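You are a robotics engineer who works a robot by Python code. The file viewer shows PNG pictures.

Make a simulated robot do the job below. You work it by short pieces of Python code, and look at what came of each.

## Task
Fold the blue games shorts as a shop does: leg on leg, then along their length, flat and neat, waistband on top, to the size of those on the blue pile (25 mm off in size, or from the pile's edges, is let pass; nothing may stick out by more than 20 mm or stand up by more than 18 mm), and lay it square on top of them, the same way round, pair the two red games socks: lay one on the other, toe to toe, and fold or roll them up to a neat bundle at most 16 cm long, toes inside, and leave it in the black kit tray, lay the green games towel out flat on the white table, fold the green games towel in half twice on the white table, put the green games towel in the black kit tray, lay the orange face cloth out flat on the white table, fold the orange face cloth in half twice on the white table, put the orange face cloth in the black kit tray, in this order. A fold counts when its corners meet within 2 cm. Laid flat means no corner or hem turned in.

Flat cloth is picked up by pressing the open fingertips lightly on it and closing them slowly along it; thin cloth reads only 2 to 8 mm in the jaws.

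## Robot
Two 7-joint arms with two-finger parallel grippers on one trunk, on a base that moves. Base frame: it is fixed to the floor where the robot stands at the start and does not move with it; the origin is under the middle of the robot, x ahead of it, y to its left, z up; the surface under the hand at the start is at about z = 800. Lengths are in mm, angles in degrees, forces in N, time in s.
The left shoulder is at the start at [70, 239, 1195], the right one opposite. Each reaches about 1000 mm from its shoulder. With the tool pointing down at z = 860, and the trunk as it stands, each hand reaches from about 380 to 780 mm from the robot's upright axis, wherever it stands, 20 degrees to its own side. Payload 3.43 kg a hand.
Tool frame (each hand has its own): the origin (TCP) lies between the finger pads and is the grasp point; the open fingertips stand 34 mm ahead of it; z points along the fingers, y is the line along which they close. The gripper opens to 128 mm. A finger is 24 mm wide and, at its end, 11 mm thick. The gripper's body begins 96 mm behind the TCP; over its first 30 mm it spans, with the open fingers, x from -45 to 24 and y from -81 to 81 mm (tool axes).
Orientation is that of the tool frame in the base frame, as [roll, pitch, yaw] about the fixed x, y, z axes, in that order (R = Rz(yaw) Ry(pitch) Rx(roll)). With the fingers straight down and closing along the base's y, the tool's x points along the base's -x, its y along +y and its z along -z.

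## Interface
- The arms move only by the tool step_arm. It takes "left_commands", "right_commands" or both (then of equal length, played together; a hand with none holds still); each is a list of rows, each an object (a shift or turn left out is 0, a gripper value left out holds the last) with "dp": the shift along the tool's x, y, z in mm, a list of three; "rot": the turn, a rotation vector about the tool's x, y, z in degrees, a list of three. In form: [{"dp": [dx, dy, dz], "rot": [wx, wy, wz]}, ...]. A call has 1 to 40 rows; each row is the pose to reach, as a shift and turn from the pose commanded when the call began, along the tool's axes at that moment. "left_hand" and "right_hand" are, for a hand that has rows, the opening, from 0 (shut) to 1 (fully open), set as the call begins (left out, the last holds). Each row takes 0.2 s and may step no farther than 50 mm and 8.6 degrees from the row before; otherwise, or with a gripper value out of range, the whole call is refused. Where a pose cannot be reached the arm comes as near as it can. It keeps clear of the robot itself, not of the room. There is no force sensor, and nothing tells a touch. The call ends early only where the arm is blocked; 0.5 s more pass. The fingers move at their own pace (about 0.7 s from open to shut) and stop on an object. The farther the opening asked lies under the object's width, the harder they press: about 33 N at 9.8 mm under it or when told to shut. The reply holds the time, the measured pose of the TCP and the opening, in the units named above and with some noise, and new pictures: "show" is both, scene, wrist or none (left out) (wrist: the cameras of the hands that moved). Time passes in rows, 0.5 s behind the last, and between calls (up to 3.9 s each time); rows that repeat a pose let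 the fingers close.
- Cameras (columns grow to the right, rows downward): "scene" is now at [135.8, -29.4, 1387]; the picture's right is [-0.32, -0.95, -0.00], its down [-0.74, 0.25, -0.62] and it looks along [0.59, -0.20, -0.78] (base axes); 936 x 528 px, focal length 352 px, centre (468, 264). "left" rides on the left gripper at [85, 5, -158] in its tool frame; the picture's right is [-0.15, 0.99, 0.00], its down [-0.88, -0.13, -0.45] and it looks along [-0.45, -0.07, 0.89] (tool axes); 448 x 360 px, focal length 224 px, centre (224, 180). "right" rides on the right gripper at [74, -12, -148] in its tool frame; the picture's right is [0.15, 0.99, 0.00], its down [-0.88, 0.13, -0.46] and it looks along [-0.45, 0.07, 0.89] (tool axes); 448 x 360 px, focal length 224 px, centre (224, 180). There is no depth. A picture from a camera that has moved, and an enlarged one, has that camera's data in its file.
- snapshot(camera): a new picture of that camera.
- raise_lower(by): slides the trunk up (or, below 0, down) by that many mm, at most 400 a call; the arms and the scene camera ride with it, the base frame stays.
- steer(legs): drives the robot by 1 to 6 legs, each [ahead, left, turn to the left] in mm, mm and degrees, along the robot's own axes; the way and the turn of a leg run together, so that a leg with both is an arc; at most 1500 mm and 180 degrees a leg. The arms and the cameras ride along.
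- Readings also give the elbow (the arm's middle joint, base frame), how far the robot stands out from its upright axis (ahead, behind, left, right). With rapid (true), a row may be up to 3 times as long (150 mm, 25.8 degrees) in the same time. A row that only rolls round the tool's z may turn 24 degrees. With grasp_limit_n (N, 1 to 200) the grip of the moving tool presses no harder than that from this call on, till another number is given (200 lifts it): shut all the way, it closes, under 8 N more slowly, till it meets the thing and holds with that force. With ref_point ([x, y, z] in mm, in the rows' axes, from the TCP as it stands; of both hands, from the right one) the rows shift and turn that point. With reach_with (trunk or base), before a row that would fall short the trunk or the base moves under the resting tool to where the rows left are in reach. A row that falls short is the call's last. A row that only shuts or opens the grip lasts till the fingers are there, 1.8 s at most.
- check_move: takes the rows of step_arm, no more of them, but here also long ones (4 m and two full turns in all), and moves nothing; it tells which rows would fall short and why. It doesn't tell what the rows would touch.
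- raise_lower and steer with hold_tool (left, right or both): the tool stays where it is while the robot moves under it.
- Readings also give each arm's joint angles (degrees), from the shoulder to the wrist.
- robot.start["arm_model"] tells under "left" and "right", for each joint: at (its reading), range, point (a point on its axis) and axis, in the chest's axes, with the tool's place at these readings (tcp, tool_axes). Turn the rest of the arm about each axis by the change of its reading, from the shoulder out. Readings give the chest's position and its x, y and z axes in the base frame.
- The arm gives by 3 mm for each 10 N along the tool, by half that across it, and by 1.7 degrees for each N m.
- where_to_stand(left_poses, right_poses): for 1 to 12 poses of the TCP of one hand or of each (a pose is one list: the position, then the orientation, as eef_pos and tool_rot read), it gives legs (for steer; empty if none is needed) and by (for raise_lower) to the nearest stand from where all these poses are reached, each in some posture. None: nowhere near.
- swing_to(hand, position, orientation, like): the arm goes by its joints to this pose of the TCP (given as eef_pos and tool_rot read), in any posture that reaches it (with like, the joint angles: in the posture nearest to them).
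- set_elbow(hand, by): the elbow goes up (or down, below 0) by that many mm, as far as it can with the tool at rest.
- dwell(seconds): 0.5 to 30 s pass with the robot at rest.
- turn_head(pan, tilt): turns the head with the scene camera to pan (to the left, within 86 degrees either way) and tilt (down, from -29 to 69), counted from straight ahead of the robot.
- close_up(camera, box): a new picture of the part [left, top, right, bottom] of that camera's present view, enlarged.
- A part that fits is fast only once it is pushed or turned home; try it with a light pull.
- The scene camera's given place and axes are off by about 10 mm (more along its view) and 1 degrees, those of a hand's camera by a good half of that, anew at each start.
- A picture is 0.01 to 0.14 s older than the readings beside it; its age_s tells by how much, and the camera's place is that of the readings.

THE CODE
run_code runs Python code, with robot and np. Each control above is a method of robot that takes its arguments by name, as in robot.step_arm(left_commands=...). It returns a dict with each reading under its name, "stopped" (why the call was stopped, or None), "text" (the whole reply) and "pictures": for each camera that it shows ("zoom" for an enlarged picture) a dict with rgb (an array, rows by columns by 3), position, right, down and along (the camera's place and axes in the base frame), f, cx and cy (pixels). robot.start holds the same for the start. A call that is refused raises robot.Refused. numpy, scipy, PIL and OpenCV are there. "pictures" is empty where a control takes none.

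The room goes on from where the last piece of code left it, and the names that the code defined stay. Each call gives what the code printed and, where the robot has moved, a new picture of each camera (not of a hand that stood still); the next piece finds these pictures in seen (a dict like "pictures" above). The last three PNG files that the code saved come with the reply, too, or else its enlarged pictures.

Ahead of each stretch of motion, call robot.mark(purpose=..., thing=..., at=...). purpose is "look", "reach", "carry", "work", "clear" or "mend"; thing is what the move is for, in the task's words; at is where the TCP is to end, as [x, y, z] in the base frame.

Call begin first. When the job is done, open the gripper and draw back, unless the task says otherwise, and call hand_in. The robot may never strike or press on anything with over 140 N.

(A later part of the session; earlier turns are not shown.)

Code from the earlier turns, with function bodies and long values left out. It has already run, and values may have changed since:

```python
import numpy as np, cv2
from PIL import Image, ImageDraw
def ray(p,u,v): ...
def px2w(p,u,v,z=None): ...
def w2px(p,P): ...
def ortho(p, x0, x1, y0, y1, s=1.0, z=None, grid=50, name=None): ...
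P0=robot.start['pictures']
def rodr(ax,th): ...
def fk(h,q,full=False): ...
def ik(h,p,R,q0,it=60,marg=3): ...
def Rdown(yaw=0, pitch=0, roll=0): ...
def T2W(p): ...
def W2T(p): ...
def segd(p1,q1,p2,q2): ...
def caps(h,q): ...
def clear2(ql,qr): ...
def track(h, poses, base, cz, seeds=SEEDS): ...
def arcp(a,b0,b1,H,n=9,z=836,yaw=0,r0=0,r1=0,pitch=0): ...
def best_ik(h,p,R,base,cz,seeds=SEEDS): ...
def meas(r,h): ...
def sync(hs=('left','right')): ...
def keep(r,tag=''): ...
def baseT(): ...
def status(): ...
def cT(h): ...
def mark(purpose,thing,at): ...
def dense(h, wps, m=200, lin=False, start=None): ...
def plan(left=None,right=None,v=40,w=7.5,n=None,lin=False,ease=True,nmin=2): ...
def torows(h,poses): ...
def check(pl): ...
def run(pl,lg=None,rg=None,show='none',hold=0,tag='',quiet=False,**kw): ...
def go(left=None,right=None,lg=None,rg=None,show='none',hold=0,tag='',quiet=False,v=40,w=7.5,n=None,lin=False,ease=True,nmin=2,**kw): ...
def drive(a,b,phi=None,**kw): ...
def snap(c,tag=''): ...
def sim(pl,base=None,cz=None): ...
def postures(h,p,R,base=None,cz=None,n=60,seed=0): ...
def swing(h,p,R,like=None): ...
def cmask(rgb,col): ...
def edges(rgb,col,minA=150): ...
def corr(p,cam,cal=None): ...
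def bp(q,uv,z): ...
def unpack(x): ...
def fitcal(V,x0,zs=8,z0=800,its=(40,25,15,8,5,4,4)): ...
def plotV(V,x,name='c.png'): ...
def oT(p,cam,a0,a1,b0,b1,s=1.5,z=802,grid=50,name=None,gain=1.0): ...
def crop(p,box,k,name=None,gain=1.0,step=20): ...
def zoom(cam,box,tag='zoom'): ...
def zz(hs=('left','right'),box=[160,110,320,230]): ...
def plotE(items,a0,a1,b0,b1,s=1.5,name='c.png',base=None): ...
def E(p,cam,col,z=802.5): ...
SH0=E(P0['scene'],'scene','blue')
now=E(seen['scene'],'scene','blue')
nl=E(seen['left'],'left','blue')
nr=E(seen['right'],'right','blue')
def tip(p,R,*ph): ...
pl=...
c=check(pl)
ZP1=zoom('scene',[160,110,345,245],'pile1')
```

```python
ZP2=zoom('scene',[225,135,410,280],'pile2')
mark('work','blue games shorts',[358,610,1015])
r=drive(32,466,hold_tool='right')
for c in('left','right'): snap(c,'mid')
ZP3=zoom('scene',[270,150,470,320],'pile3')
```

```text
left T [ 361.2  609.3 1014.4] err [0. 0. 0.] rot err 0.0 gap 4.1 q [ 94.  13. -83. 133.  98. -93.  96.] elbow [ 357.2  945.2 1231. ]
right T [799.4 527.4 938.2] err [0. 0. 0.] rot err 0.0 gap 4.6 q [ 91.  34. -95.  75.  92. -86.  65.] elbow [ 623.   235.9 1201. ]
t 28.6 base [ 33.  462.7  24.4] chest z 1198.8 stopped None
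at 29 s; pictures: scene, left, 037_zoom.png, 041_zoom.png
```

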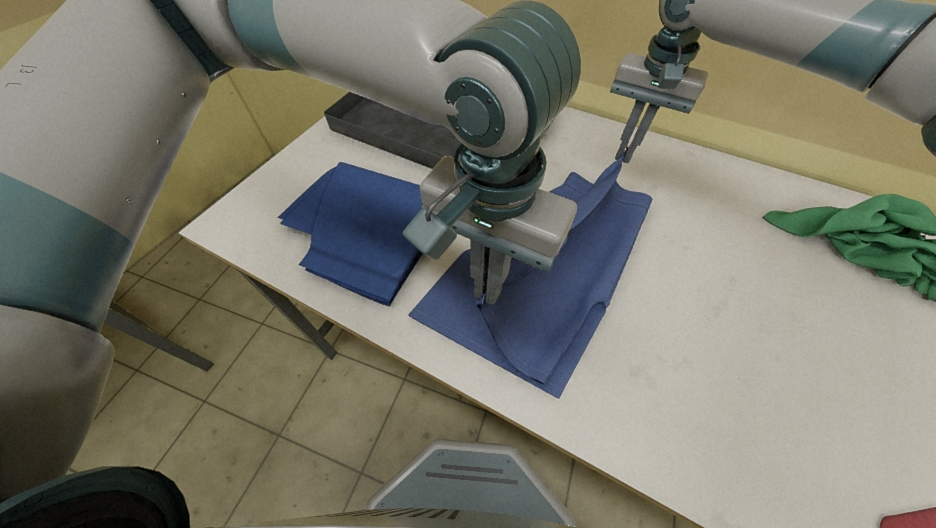

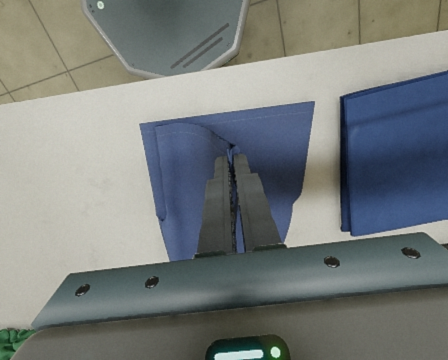

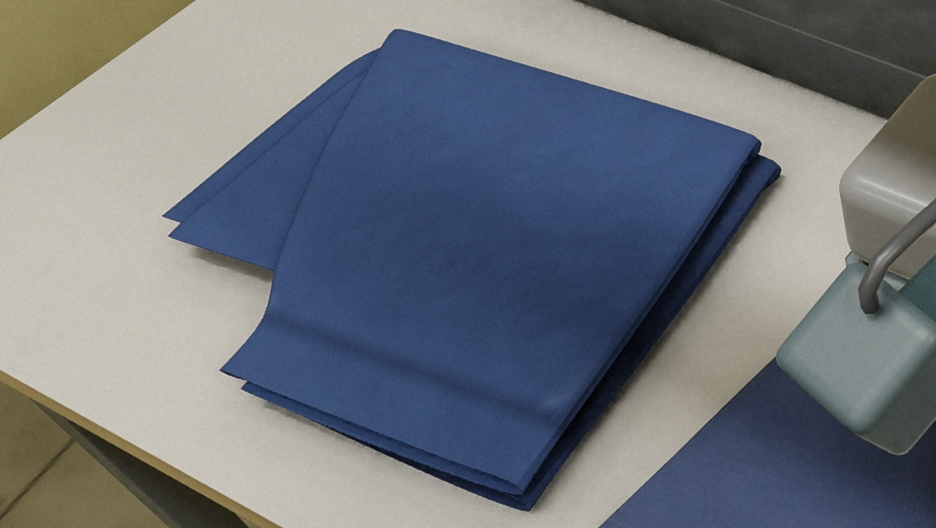

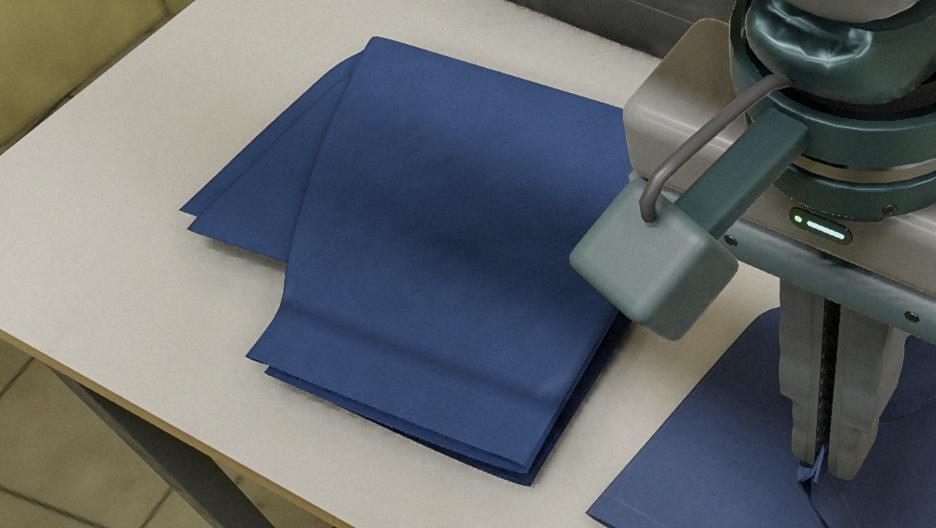

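```python
z1=zoom('scene',[400,240,700,410]); z2=zoom('scene',[520,130,720,300])
sc=snap('scene')
oT(sc,'scene',300,860,380,800,s=2,z=804,gain=1.7,name='o.png')
zl=zoom('left',[120,90,330,260])
oT(zl,'left',300,600,380,800,s=2.5,z=804,gain=1.5,name='ol.png')
Image.fromarray(np.clip(z1['rgb']*1.6,0,255).astype(np.uint8)).save('z.png')
```

```text
at 29 s; pictures: o.png, ol.png, z.png
```

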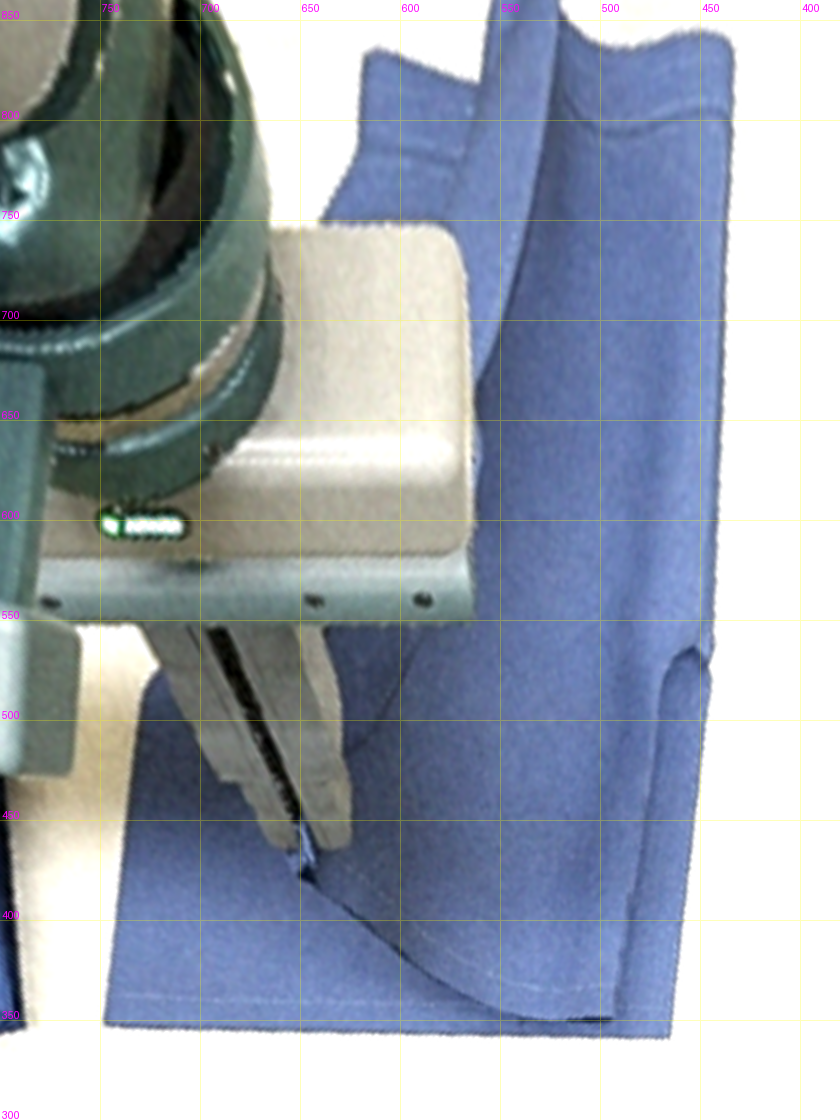

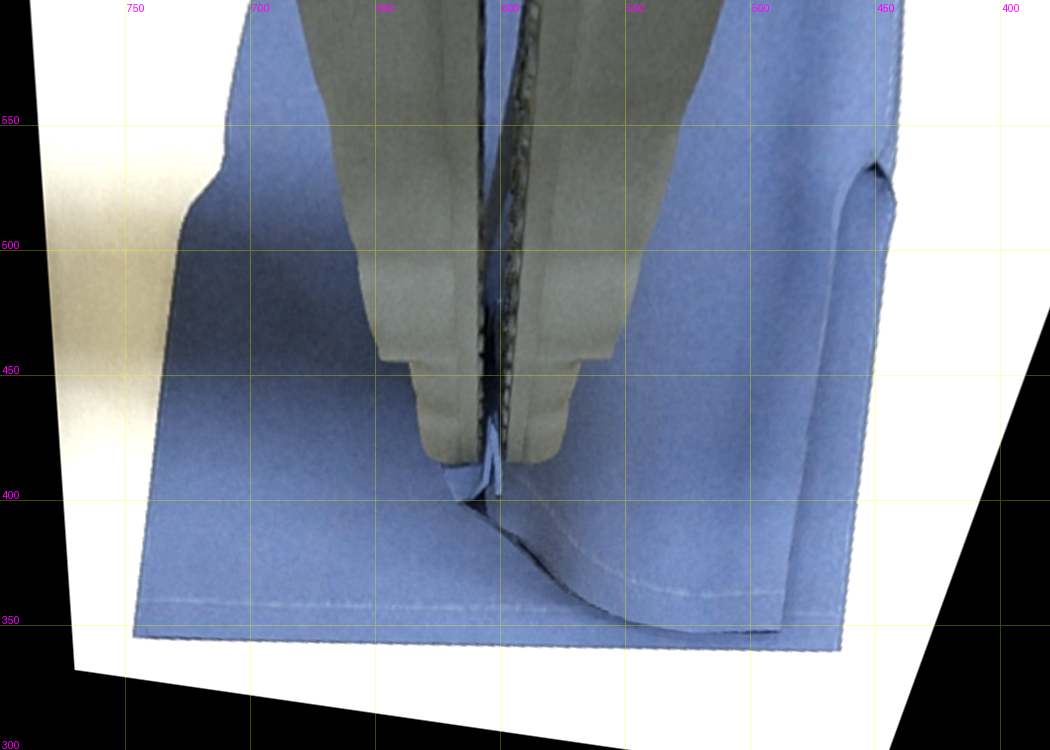

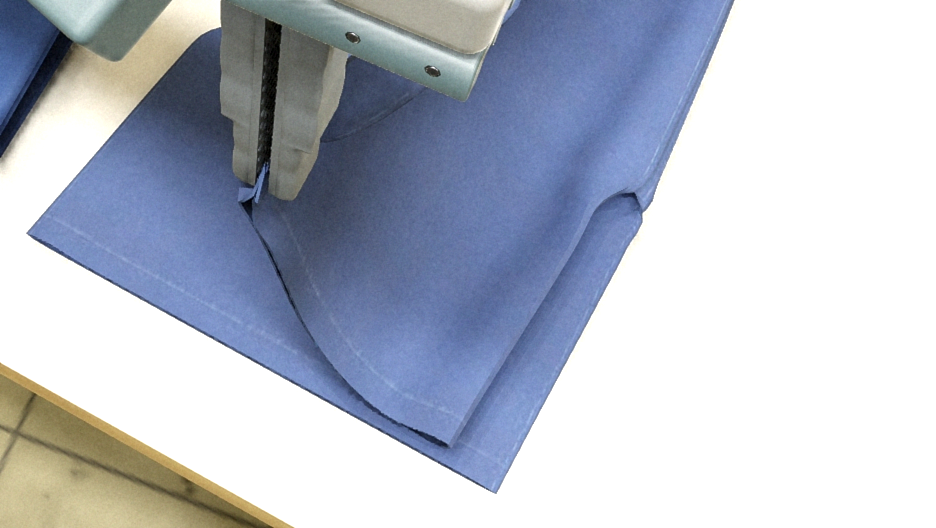

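```python
pl=plan(left=[tip([361,540,1012],Rdown(),0.45),tip([360,440,1052],Rdown(),1)],right=[tip([800,485,925],Rdown(),0.45),tip([800,425,946],Rdown(),1)],v=28)
print(len(pl['left'])); sim(pl); c=check(pl)
if 'short' not in c['text']:
    mark('mend','blue games shorts',pl['left'][-1][0])
    r=run(pl,show='both',tag='peel')
    oT(r['pictures']['scene'],'scene',300,860,380,800,s=1.6,z=804,gain=1.7,name='o.png')
    oT(zoom('left',[130,70,340,240]),'left',300,600,380,800,s=2.0,z=804,gain=1.5,name='ol.png')
```

```text
10
left ik err 0.4 q end [102. -11. -78. 115. 105. -93. 103.]
right ik err 0.4 q end [ 94.  45. -94.  81.  93. -89.  60.]
clear [49.8 54. ]
every row is in reach
left T [ 359.9  440.  1085.7] err [-0.1  0.  -0.3] rot err 0.4 gap 4.1 q [103. -11. -78. 116. 106. -93. 105.] elbow [ 411.9  771.4 1298. ]
right T [799.6 424.8 979.9] err [-0.4 -0.2 -0.1] rot err 0.3 gap 4.6 q [ 95.  46. -94.  83.  93. -89.  61.] elbow [ 604.3  145.4 1221. ]
t 31.0 base [ 33.  462.6  24.4] chest z 1197.5 stopped None
at 32 s; pictures: scene, right, left, o.png, ol.png
```

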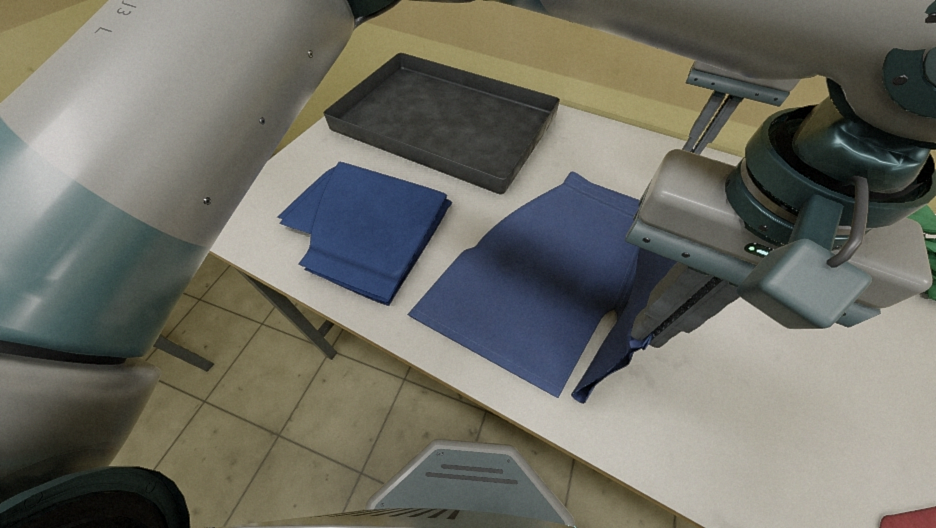

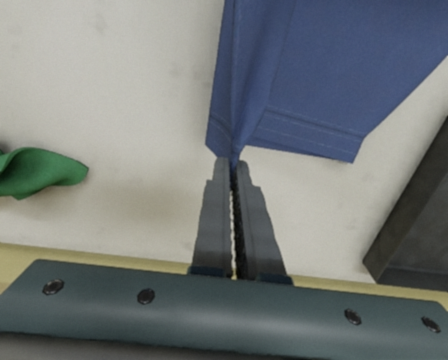

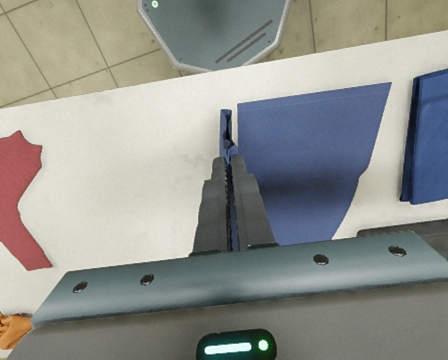

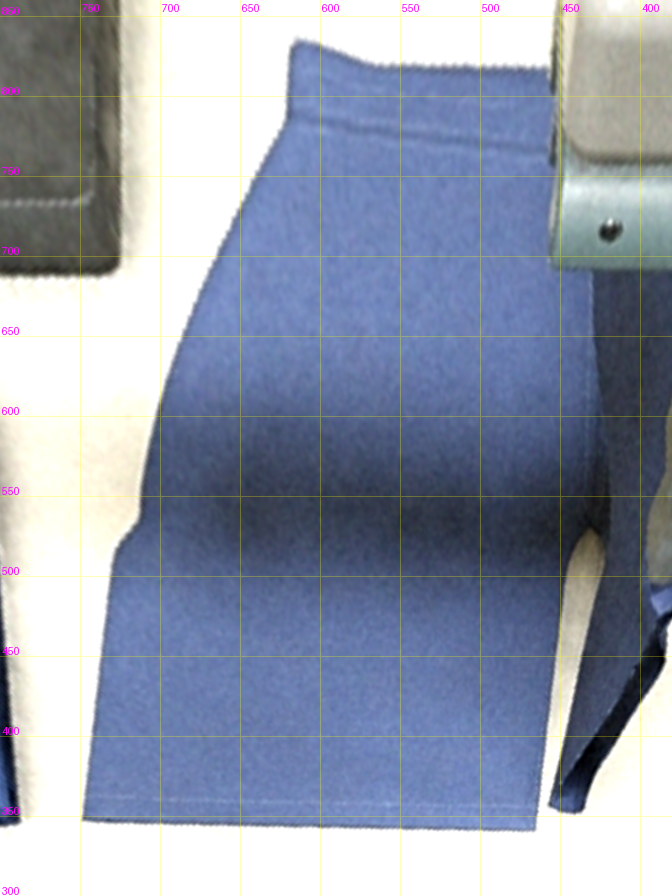

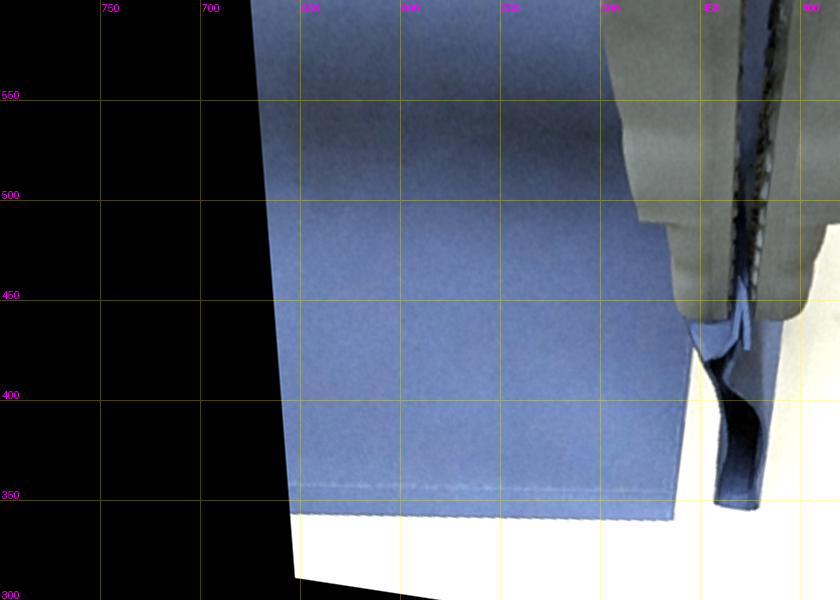

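```python
pl=plan(left=[tip([360,464,1044],Rdown(),0.2),tip([360,490,1020],Rdown(),0.38),tip([361,596,918],Rdown(0,0,-10),1)],right=[tip([800,440,942],Rdown(),0.2),tip([800,455,930],Rdown(),0.38),tip([800,508,882],Rdown(0,0,-10),1)],v=20)
print(len(pl['left'])); c=check(pl)
if 'short' not in c['text']:
    mark('work','blue games shorts',pl['left'][-1][0])
    r=run(pl,show='both',tag='lay1')
    oT(r['pictures']['scene'],'scene',300,860,380,800,s=1.6,z=804,gain=1.7,name='o.png')
    oT(zoom('left',[60,70,340,290]),'left',300,600,380,800,s=2.0,z=804,gain=1.5,name='ol.png')
```

```text
16
every row is in reach
left T [360.7 601.6 951.6] err [-0.3 -0.3  0.1] rot err 0.2 gap 4.1 q [ 85.  18. -88. 135.  87. -84.  92.] elbow [ 333.9  977.6 1165. ]
right T [799.  514.2 915.6] err [-1.   0.3  0.1] rot err 0.2 gap 4.6 q [ 90.  30. -98.  71.  88. -92.  66.] elbow [ 625.   263.2 1193. ]
t 36.5 base [ 33.  462.6  24.3] chest z 1197.6 stopped None
at 37 s; pictures: scene, right, left, o.png, ol.png
```

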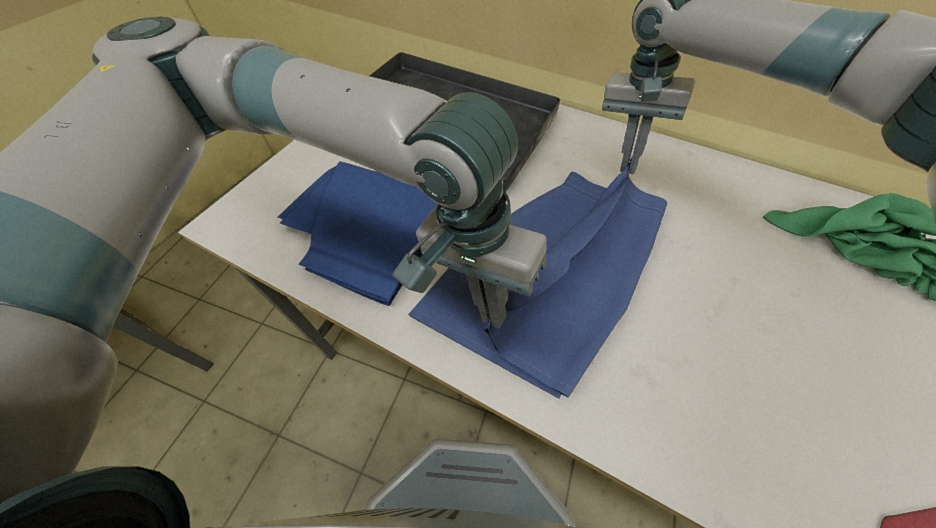

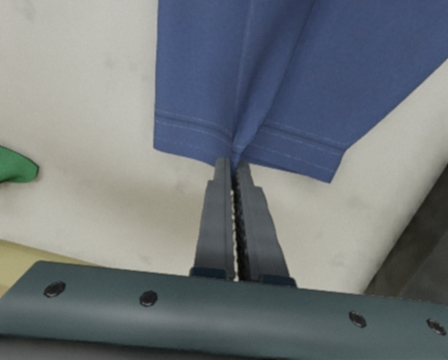

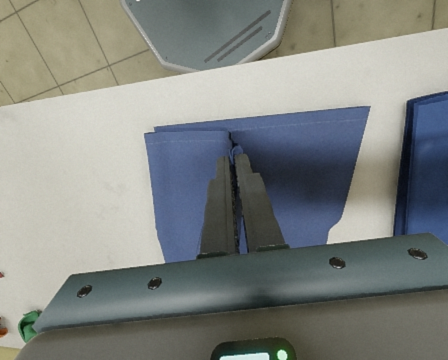

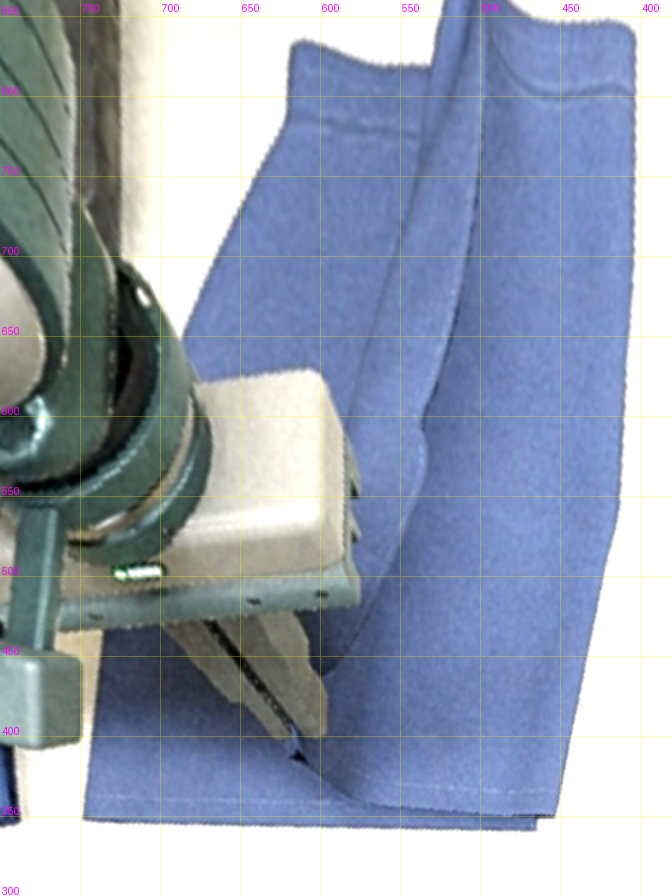

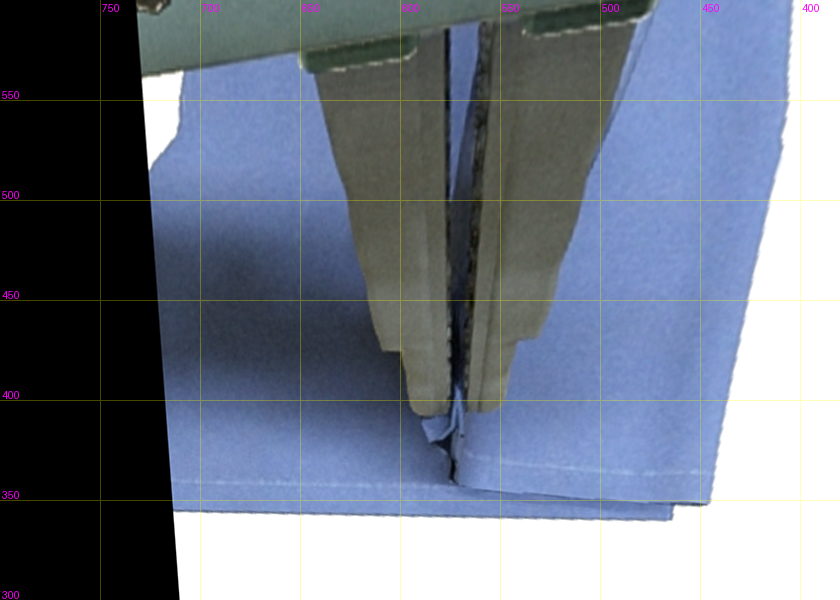

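```python
pl=plan(left=[tip([357,660,858],Rdown(0,0,-27),0.62),tip([356,690,828],Rdown(0,0,-35),1)],right=[tip([799,546,848],Rdown(0,0,-27),0.62),tip([798,565,830],Rdown(0,0,-35),1)],v=22,w=5)
print(len(pl['left'])); c=check(pl)
def views(tag='',a0=300,a1=860,b0=380,b1=800,z=805):
    oT(snap('scene',tag),'scene',a0,a1,b0,b1,s=1.6,z=z,gain=1.7,name='o.png')
if 'short' not in c['text']:
    mark('work','blue games shorts',pl['left'][-1][0])
    r=run(pl,show='both',tag='lay2')
    views()
    a=oT(r['pictures']['left'],'left',300,550,380,800,s=2.0,z=805,gain=1.5)
    b=oT(r['pictures']['right'],'right',620,870,380,800,s=2.0,z=805,gain=1.5)
    Image.fromarray(np.vstack([b,a])).save('ol.png')
```

```text
10
every row is in reach
left T [355.5 710.8 855.3] err [-0.5  1.3 -0.6] rot err 0.4 gap 4.1 q [ 65.  49. -86. 127.  90. -60.  48.] elbow [ 129.7 1098.7 1074. ]
right T [798.4 587.  858.4] err [0.4 2.5 0.5] rot err 0.2 gap 4.6 q [  82.   -2. -108.   25.   81. -102.   51.] elbow [ 561.7  487.9 1134. ]
t 39.3 base [ 33.  462.6  24.4] chest z 1203.6 stopped None
at 39 s; pictures: scene, right, left, o.png, ol.png
```

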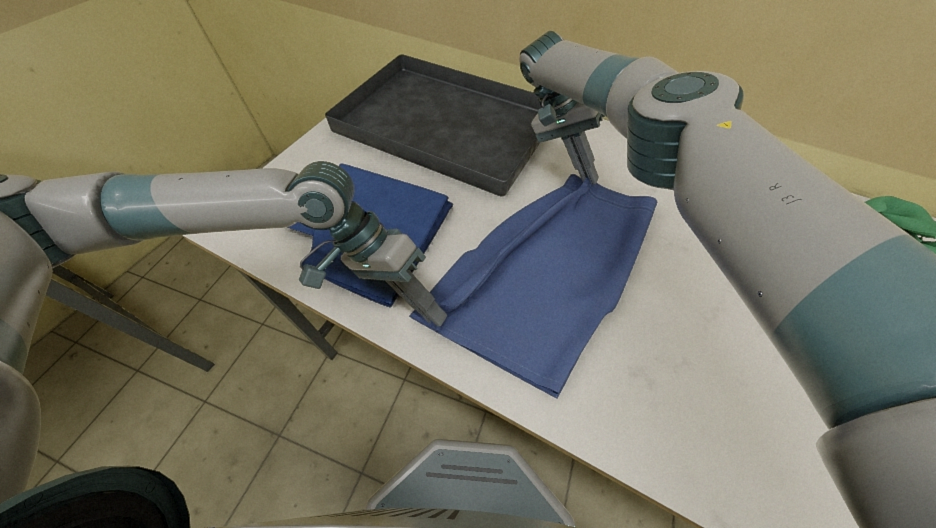

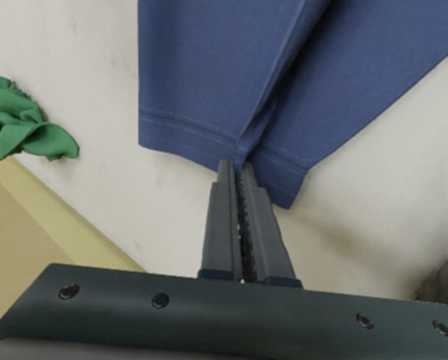

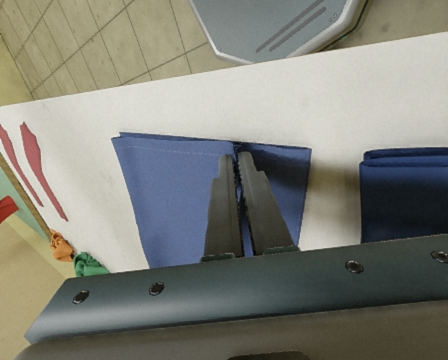

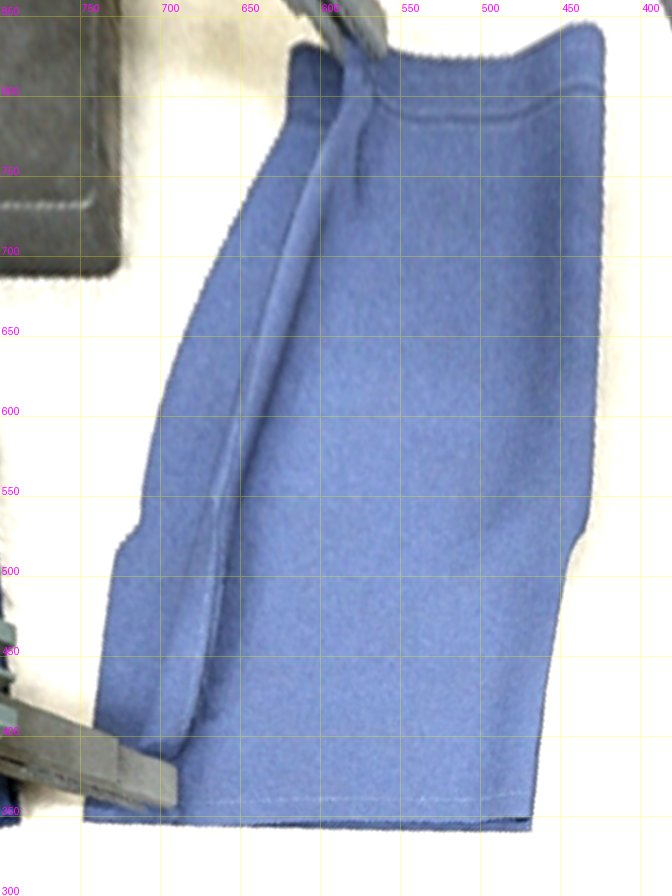

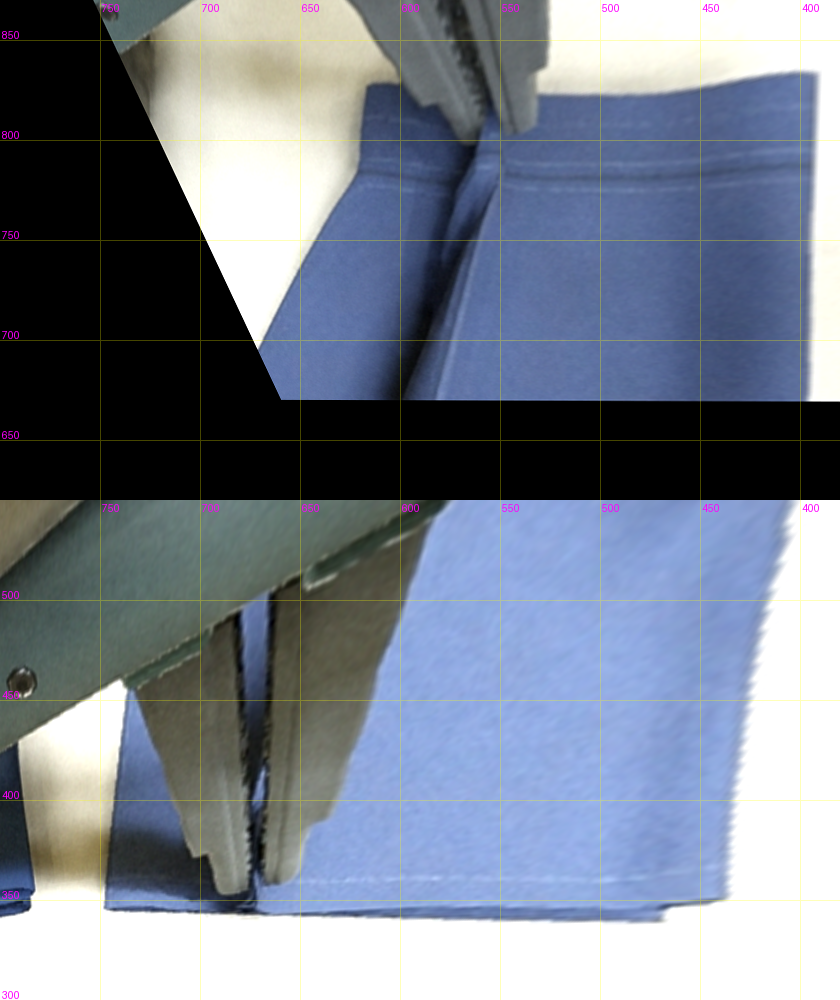

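```python
Rt=Rdown(0,0,-35)
pl=plan(left=[tip([356,693,829],Rt,0.3),tip([356,735,845],Rt,0.62),tip([360,765,905],Rdown(0,0,-25),1)],right=[tip([798,567,831],Rt,0.3),tip([796,598,850],Rdown(0,0,-30),0.62),tip([785,615,905],Rdown(0,0,-18),1)],n=10,ease=False)
c=check(pl)
if 'short' not in c['text']:
    mark('clear','blue games shorts',pl['left'][-1][0])
    r=run(pl,lg=36,rg=36,show='both',tag='rel1')
    views()
```

```text
every row is in reach
left T [359.3 780.  935.8] err [-0.7  0.6 -0. ] rot err 0.3 gap 36.2 q [ 77.  53. -83. 129.  98. -73.  49.] elbow [ 118.4 1118.9 1143. ]
right T [785.  625.7 937.7] err [0.  0.2 0.4] rot err 0.2 gap 35.4 q [ 90.  10. -99.  50.  88. -99.  64.] elbow [ 603.1  410.  1201. ]
t 43.1 base [ 33.  462.6  24.4] chest z 1203.6 stopped None
at 43 s; pictures: scene, right, left, o.png
```

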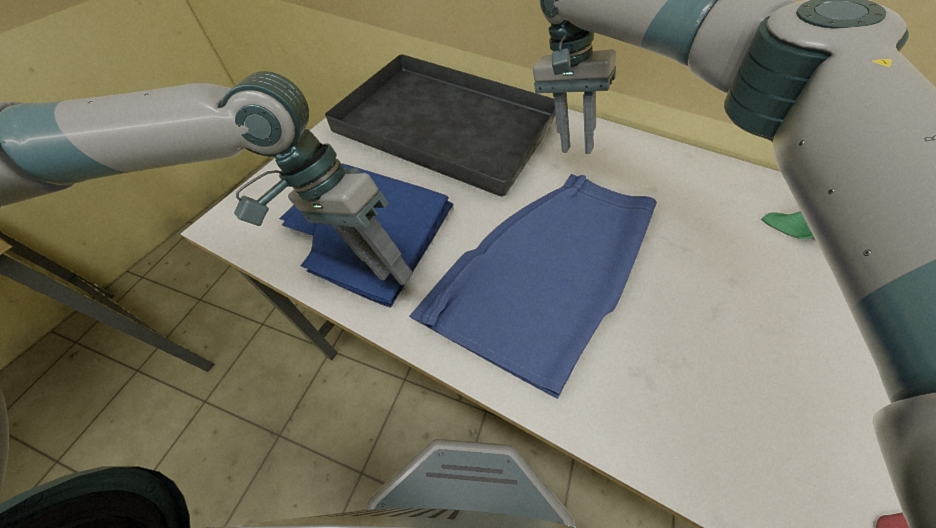

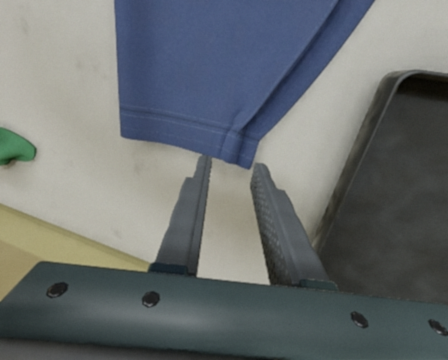

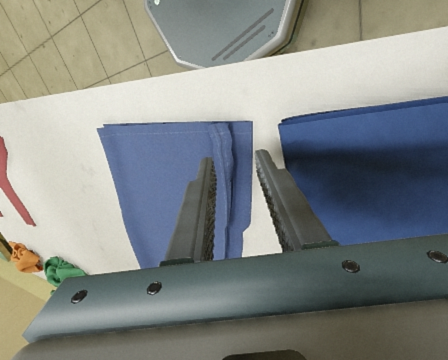

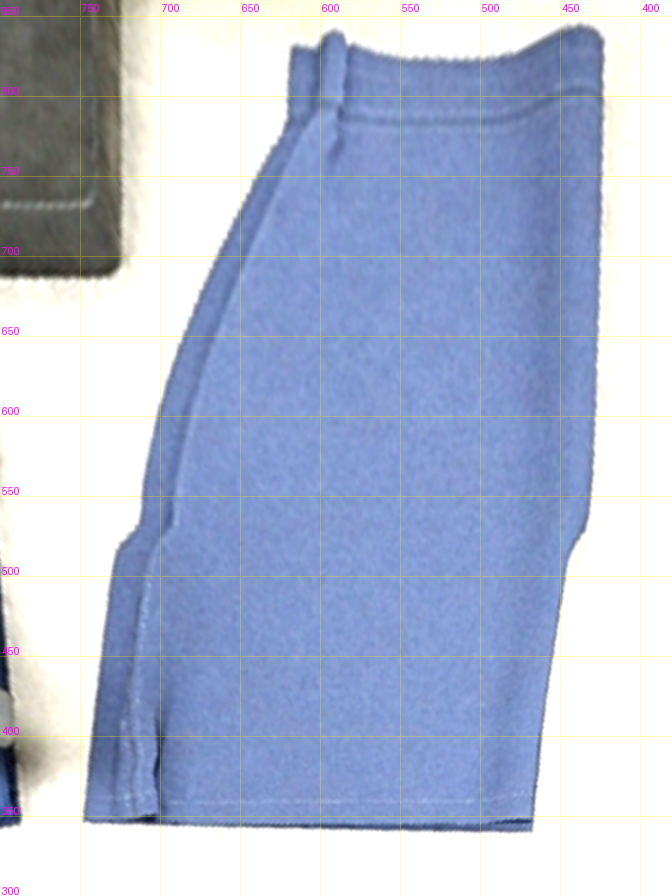

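```python
def g(p,gain=1.6): return np.clip(p['rgb']*gain,0,255).astype(np.uint8)
a=zoom('scene',[390,255,520,345]); b=zoom('scene',[540,160,680,240]); c=zoom('scene',[510,290,660,410])
Image.fromarray(np.vstack([g(a),g(b)])).save('z.png')
zl=zoom('left',[170,105,290,205]); zr=zoom('right',[180,90,290,180]); zl2=zoom('left',[85,105,185,185]); zr2=zoom('right',[100,80,200,160])
Image.fromarray(np.vstack([np.hstack([g(zl),g(zr)]),np.hstack([g(zl2),g(zr2)])])).save('z2.png')
Image.fromarray(g(c)).save('z3.png')
```

```text
at 43 s; pictures: z.png, z2.png, z3.png
```

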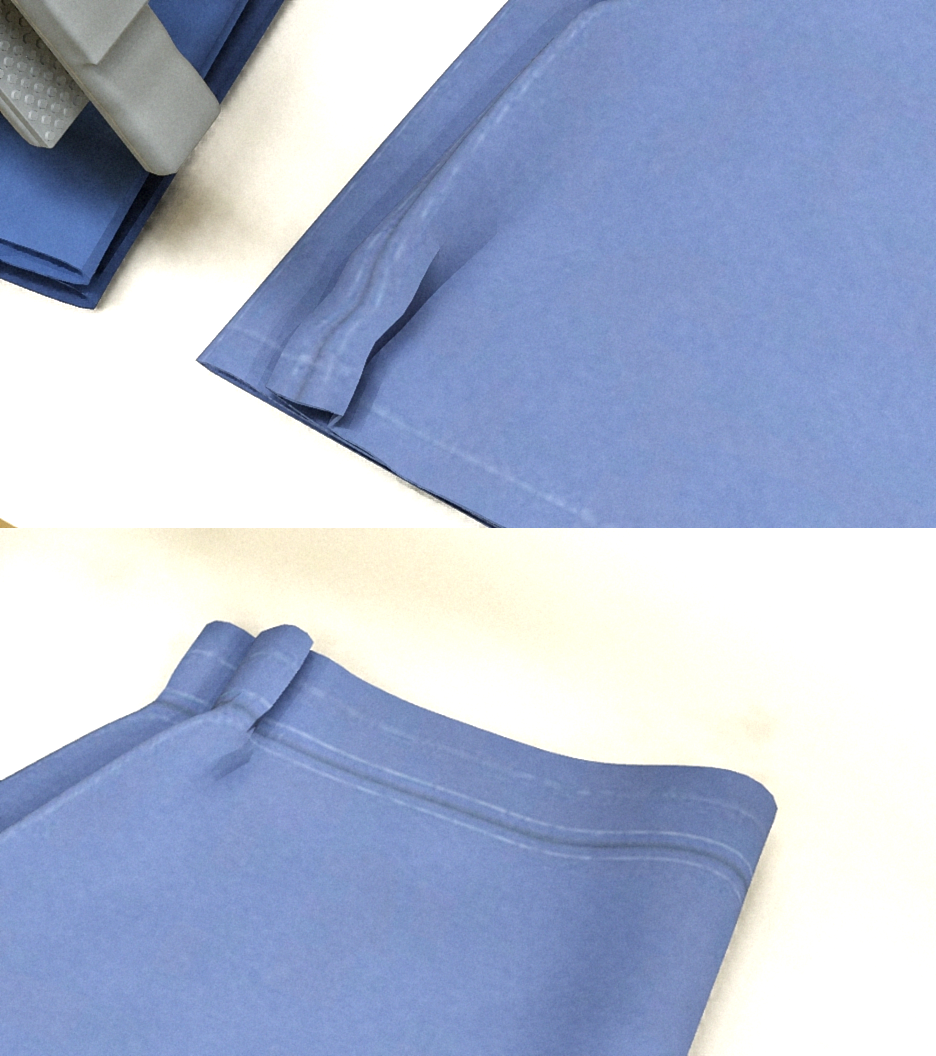

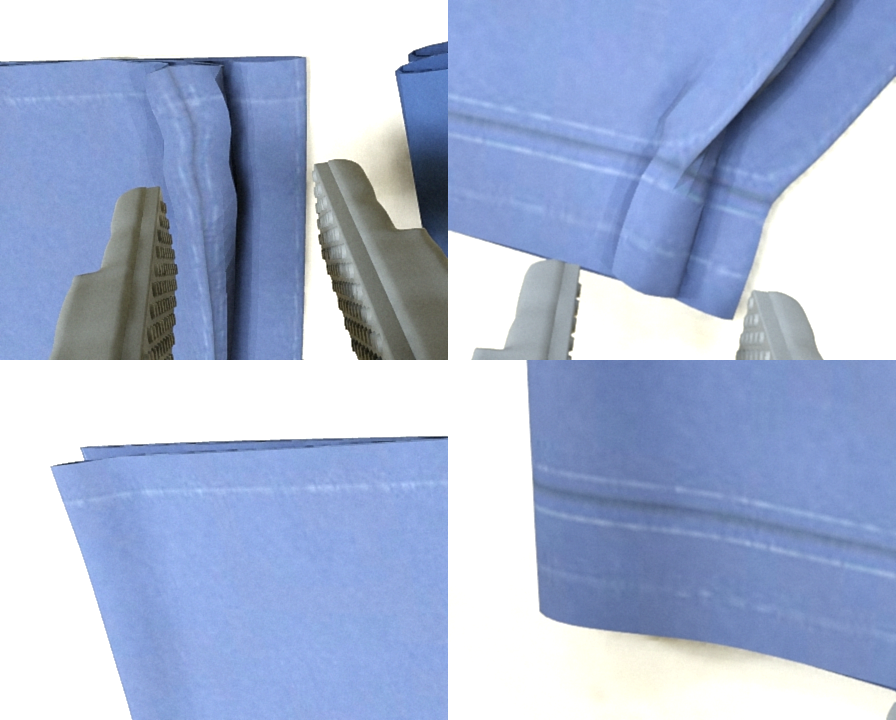

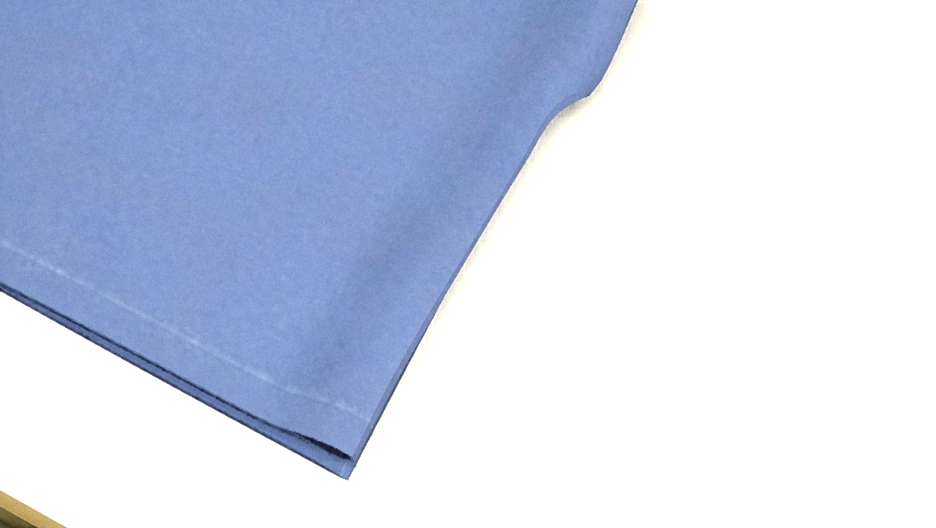

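```python
R0=Rdown()
pl=plan(left=[tip([364,700,860],Rdown(0,0,-6),0.55),tip([364,672,825],R0,0.85),tip([364,672,806.5],R0,1)],right=[tip([798,575,865],Rdown(0,0,-4),0.55),tip([798,555,828],R0,0.85),tip([798,555,809],R0,1)],v=30,w=6)
c=check(pl)
if 'short' not in c['text']:
    mark('mend','blue games shorts',pl['left'][-1][0])
    r=run(pl,lg=0,rg=0,tag='sw0')
    mark('mend','blue games shorts',[364,736,840])
    r=go(left=[tip([364,736,806.5],R0)],right=[tip([798,607,809],R0)],v=12,show='both',tag='sw1')
    views()
    Image.fromarray(zz(box=[140,90,340,250])).save('z.png')
```

```text
every row is in reach
left T [363.5 671.3 840.5] err [-0.5 -0.7 -0. ] rot err 0.3 gap 0.0 q [ 75.  24. -98. 132.  70. -89.  84.] elbow [ 295.6 1002.  1095. ]
right T [798.1 554.9 843.7] err [ 0.1 -0.1  0.7] rot err 0.0 gap 0.0 q [ 82.  29. -94.  68.  86. -80.  64.] elbow [ 621.3  269.1 1146. ]
t 45.9 base [ 33.  462.6  24.3] chest z 1202.8 stopped None
left T [363.3 736.2 840.8] err [-0.7  0.2  0.3] rot err 0.3 gap 0.0 q [ 77.  34. -98. 132.  71. -86.  76.] elbow [ 243.6 1052.2 1113. ]
right T [797.8 607.6 843.4] err [-0.2  0.6  0.4] rot err 0.1 gap 0.0 q [ 82.  22. -93.  61.  86. -80.  64.] elbow [ 617.8  323.4 1141. ]
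t 48.1 base [ 33.  462.6  24.4] chest z 1203.1 stopped None
at 48 s; pictures: scene, right, left, o.png, z.png
```

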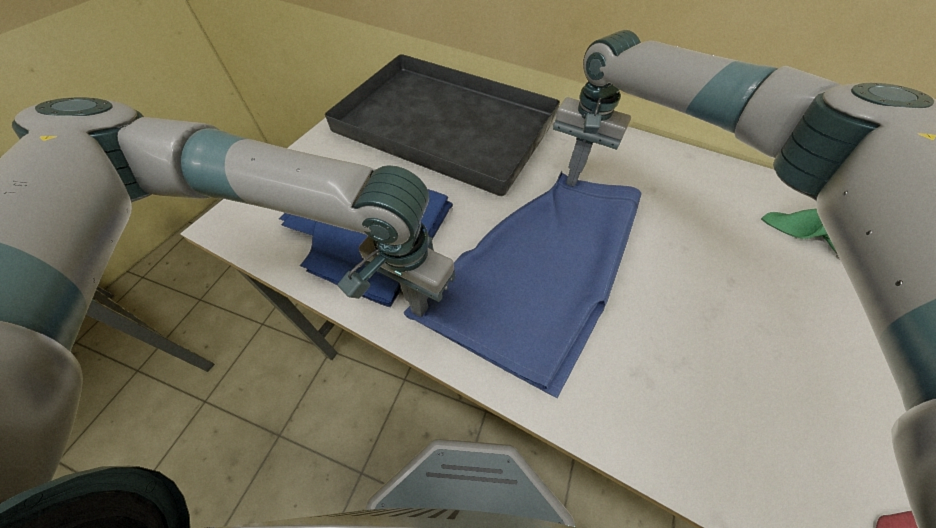

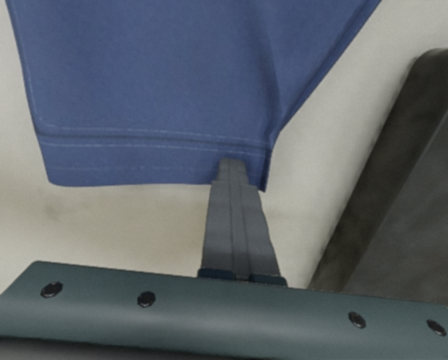

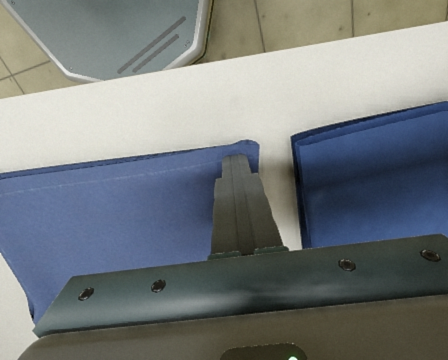

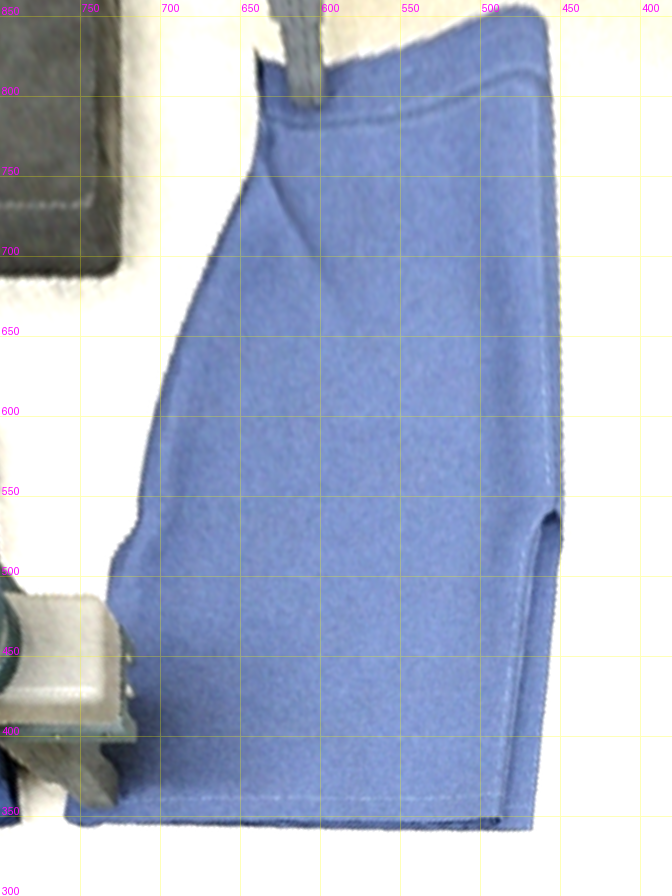

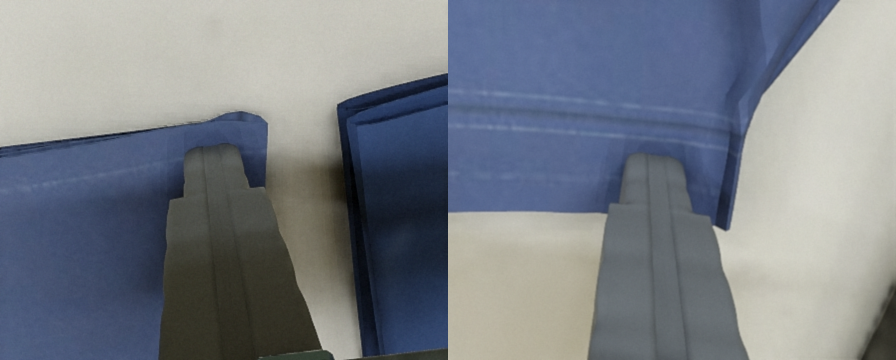

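```python
a=zoom('scene',[385,270,485,340]); b=zoom('scene',[530,160,660,230])
Image.fromarray(np.vstack([g(a),g(b)])).save('z.png')
zl=zoom('left',[195,115,285,185]); zr=zoom('right',[200,100,320,200])
Image.fromarray(np.hstack([g(zl,2),g(zr,1.8)])).save('z2.png')
a=oT(seen['left'],'left',300,550,380,800,s=2.0,z=805,gain=1.5)
b=oT(seen['right'],'right',620,870,380,800,s=2.0,z=805,gain=1.5)
Image.fromarray(np.vstack([b,a])).save('ol.png')
```

```text
at 48 s; pictures: z.png, z2.png, ol.png
```

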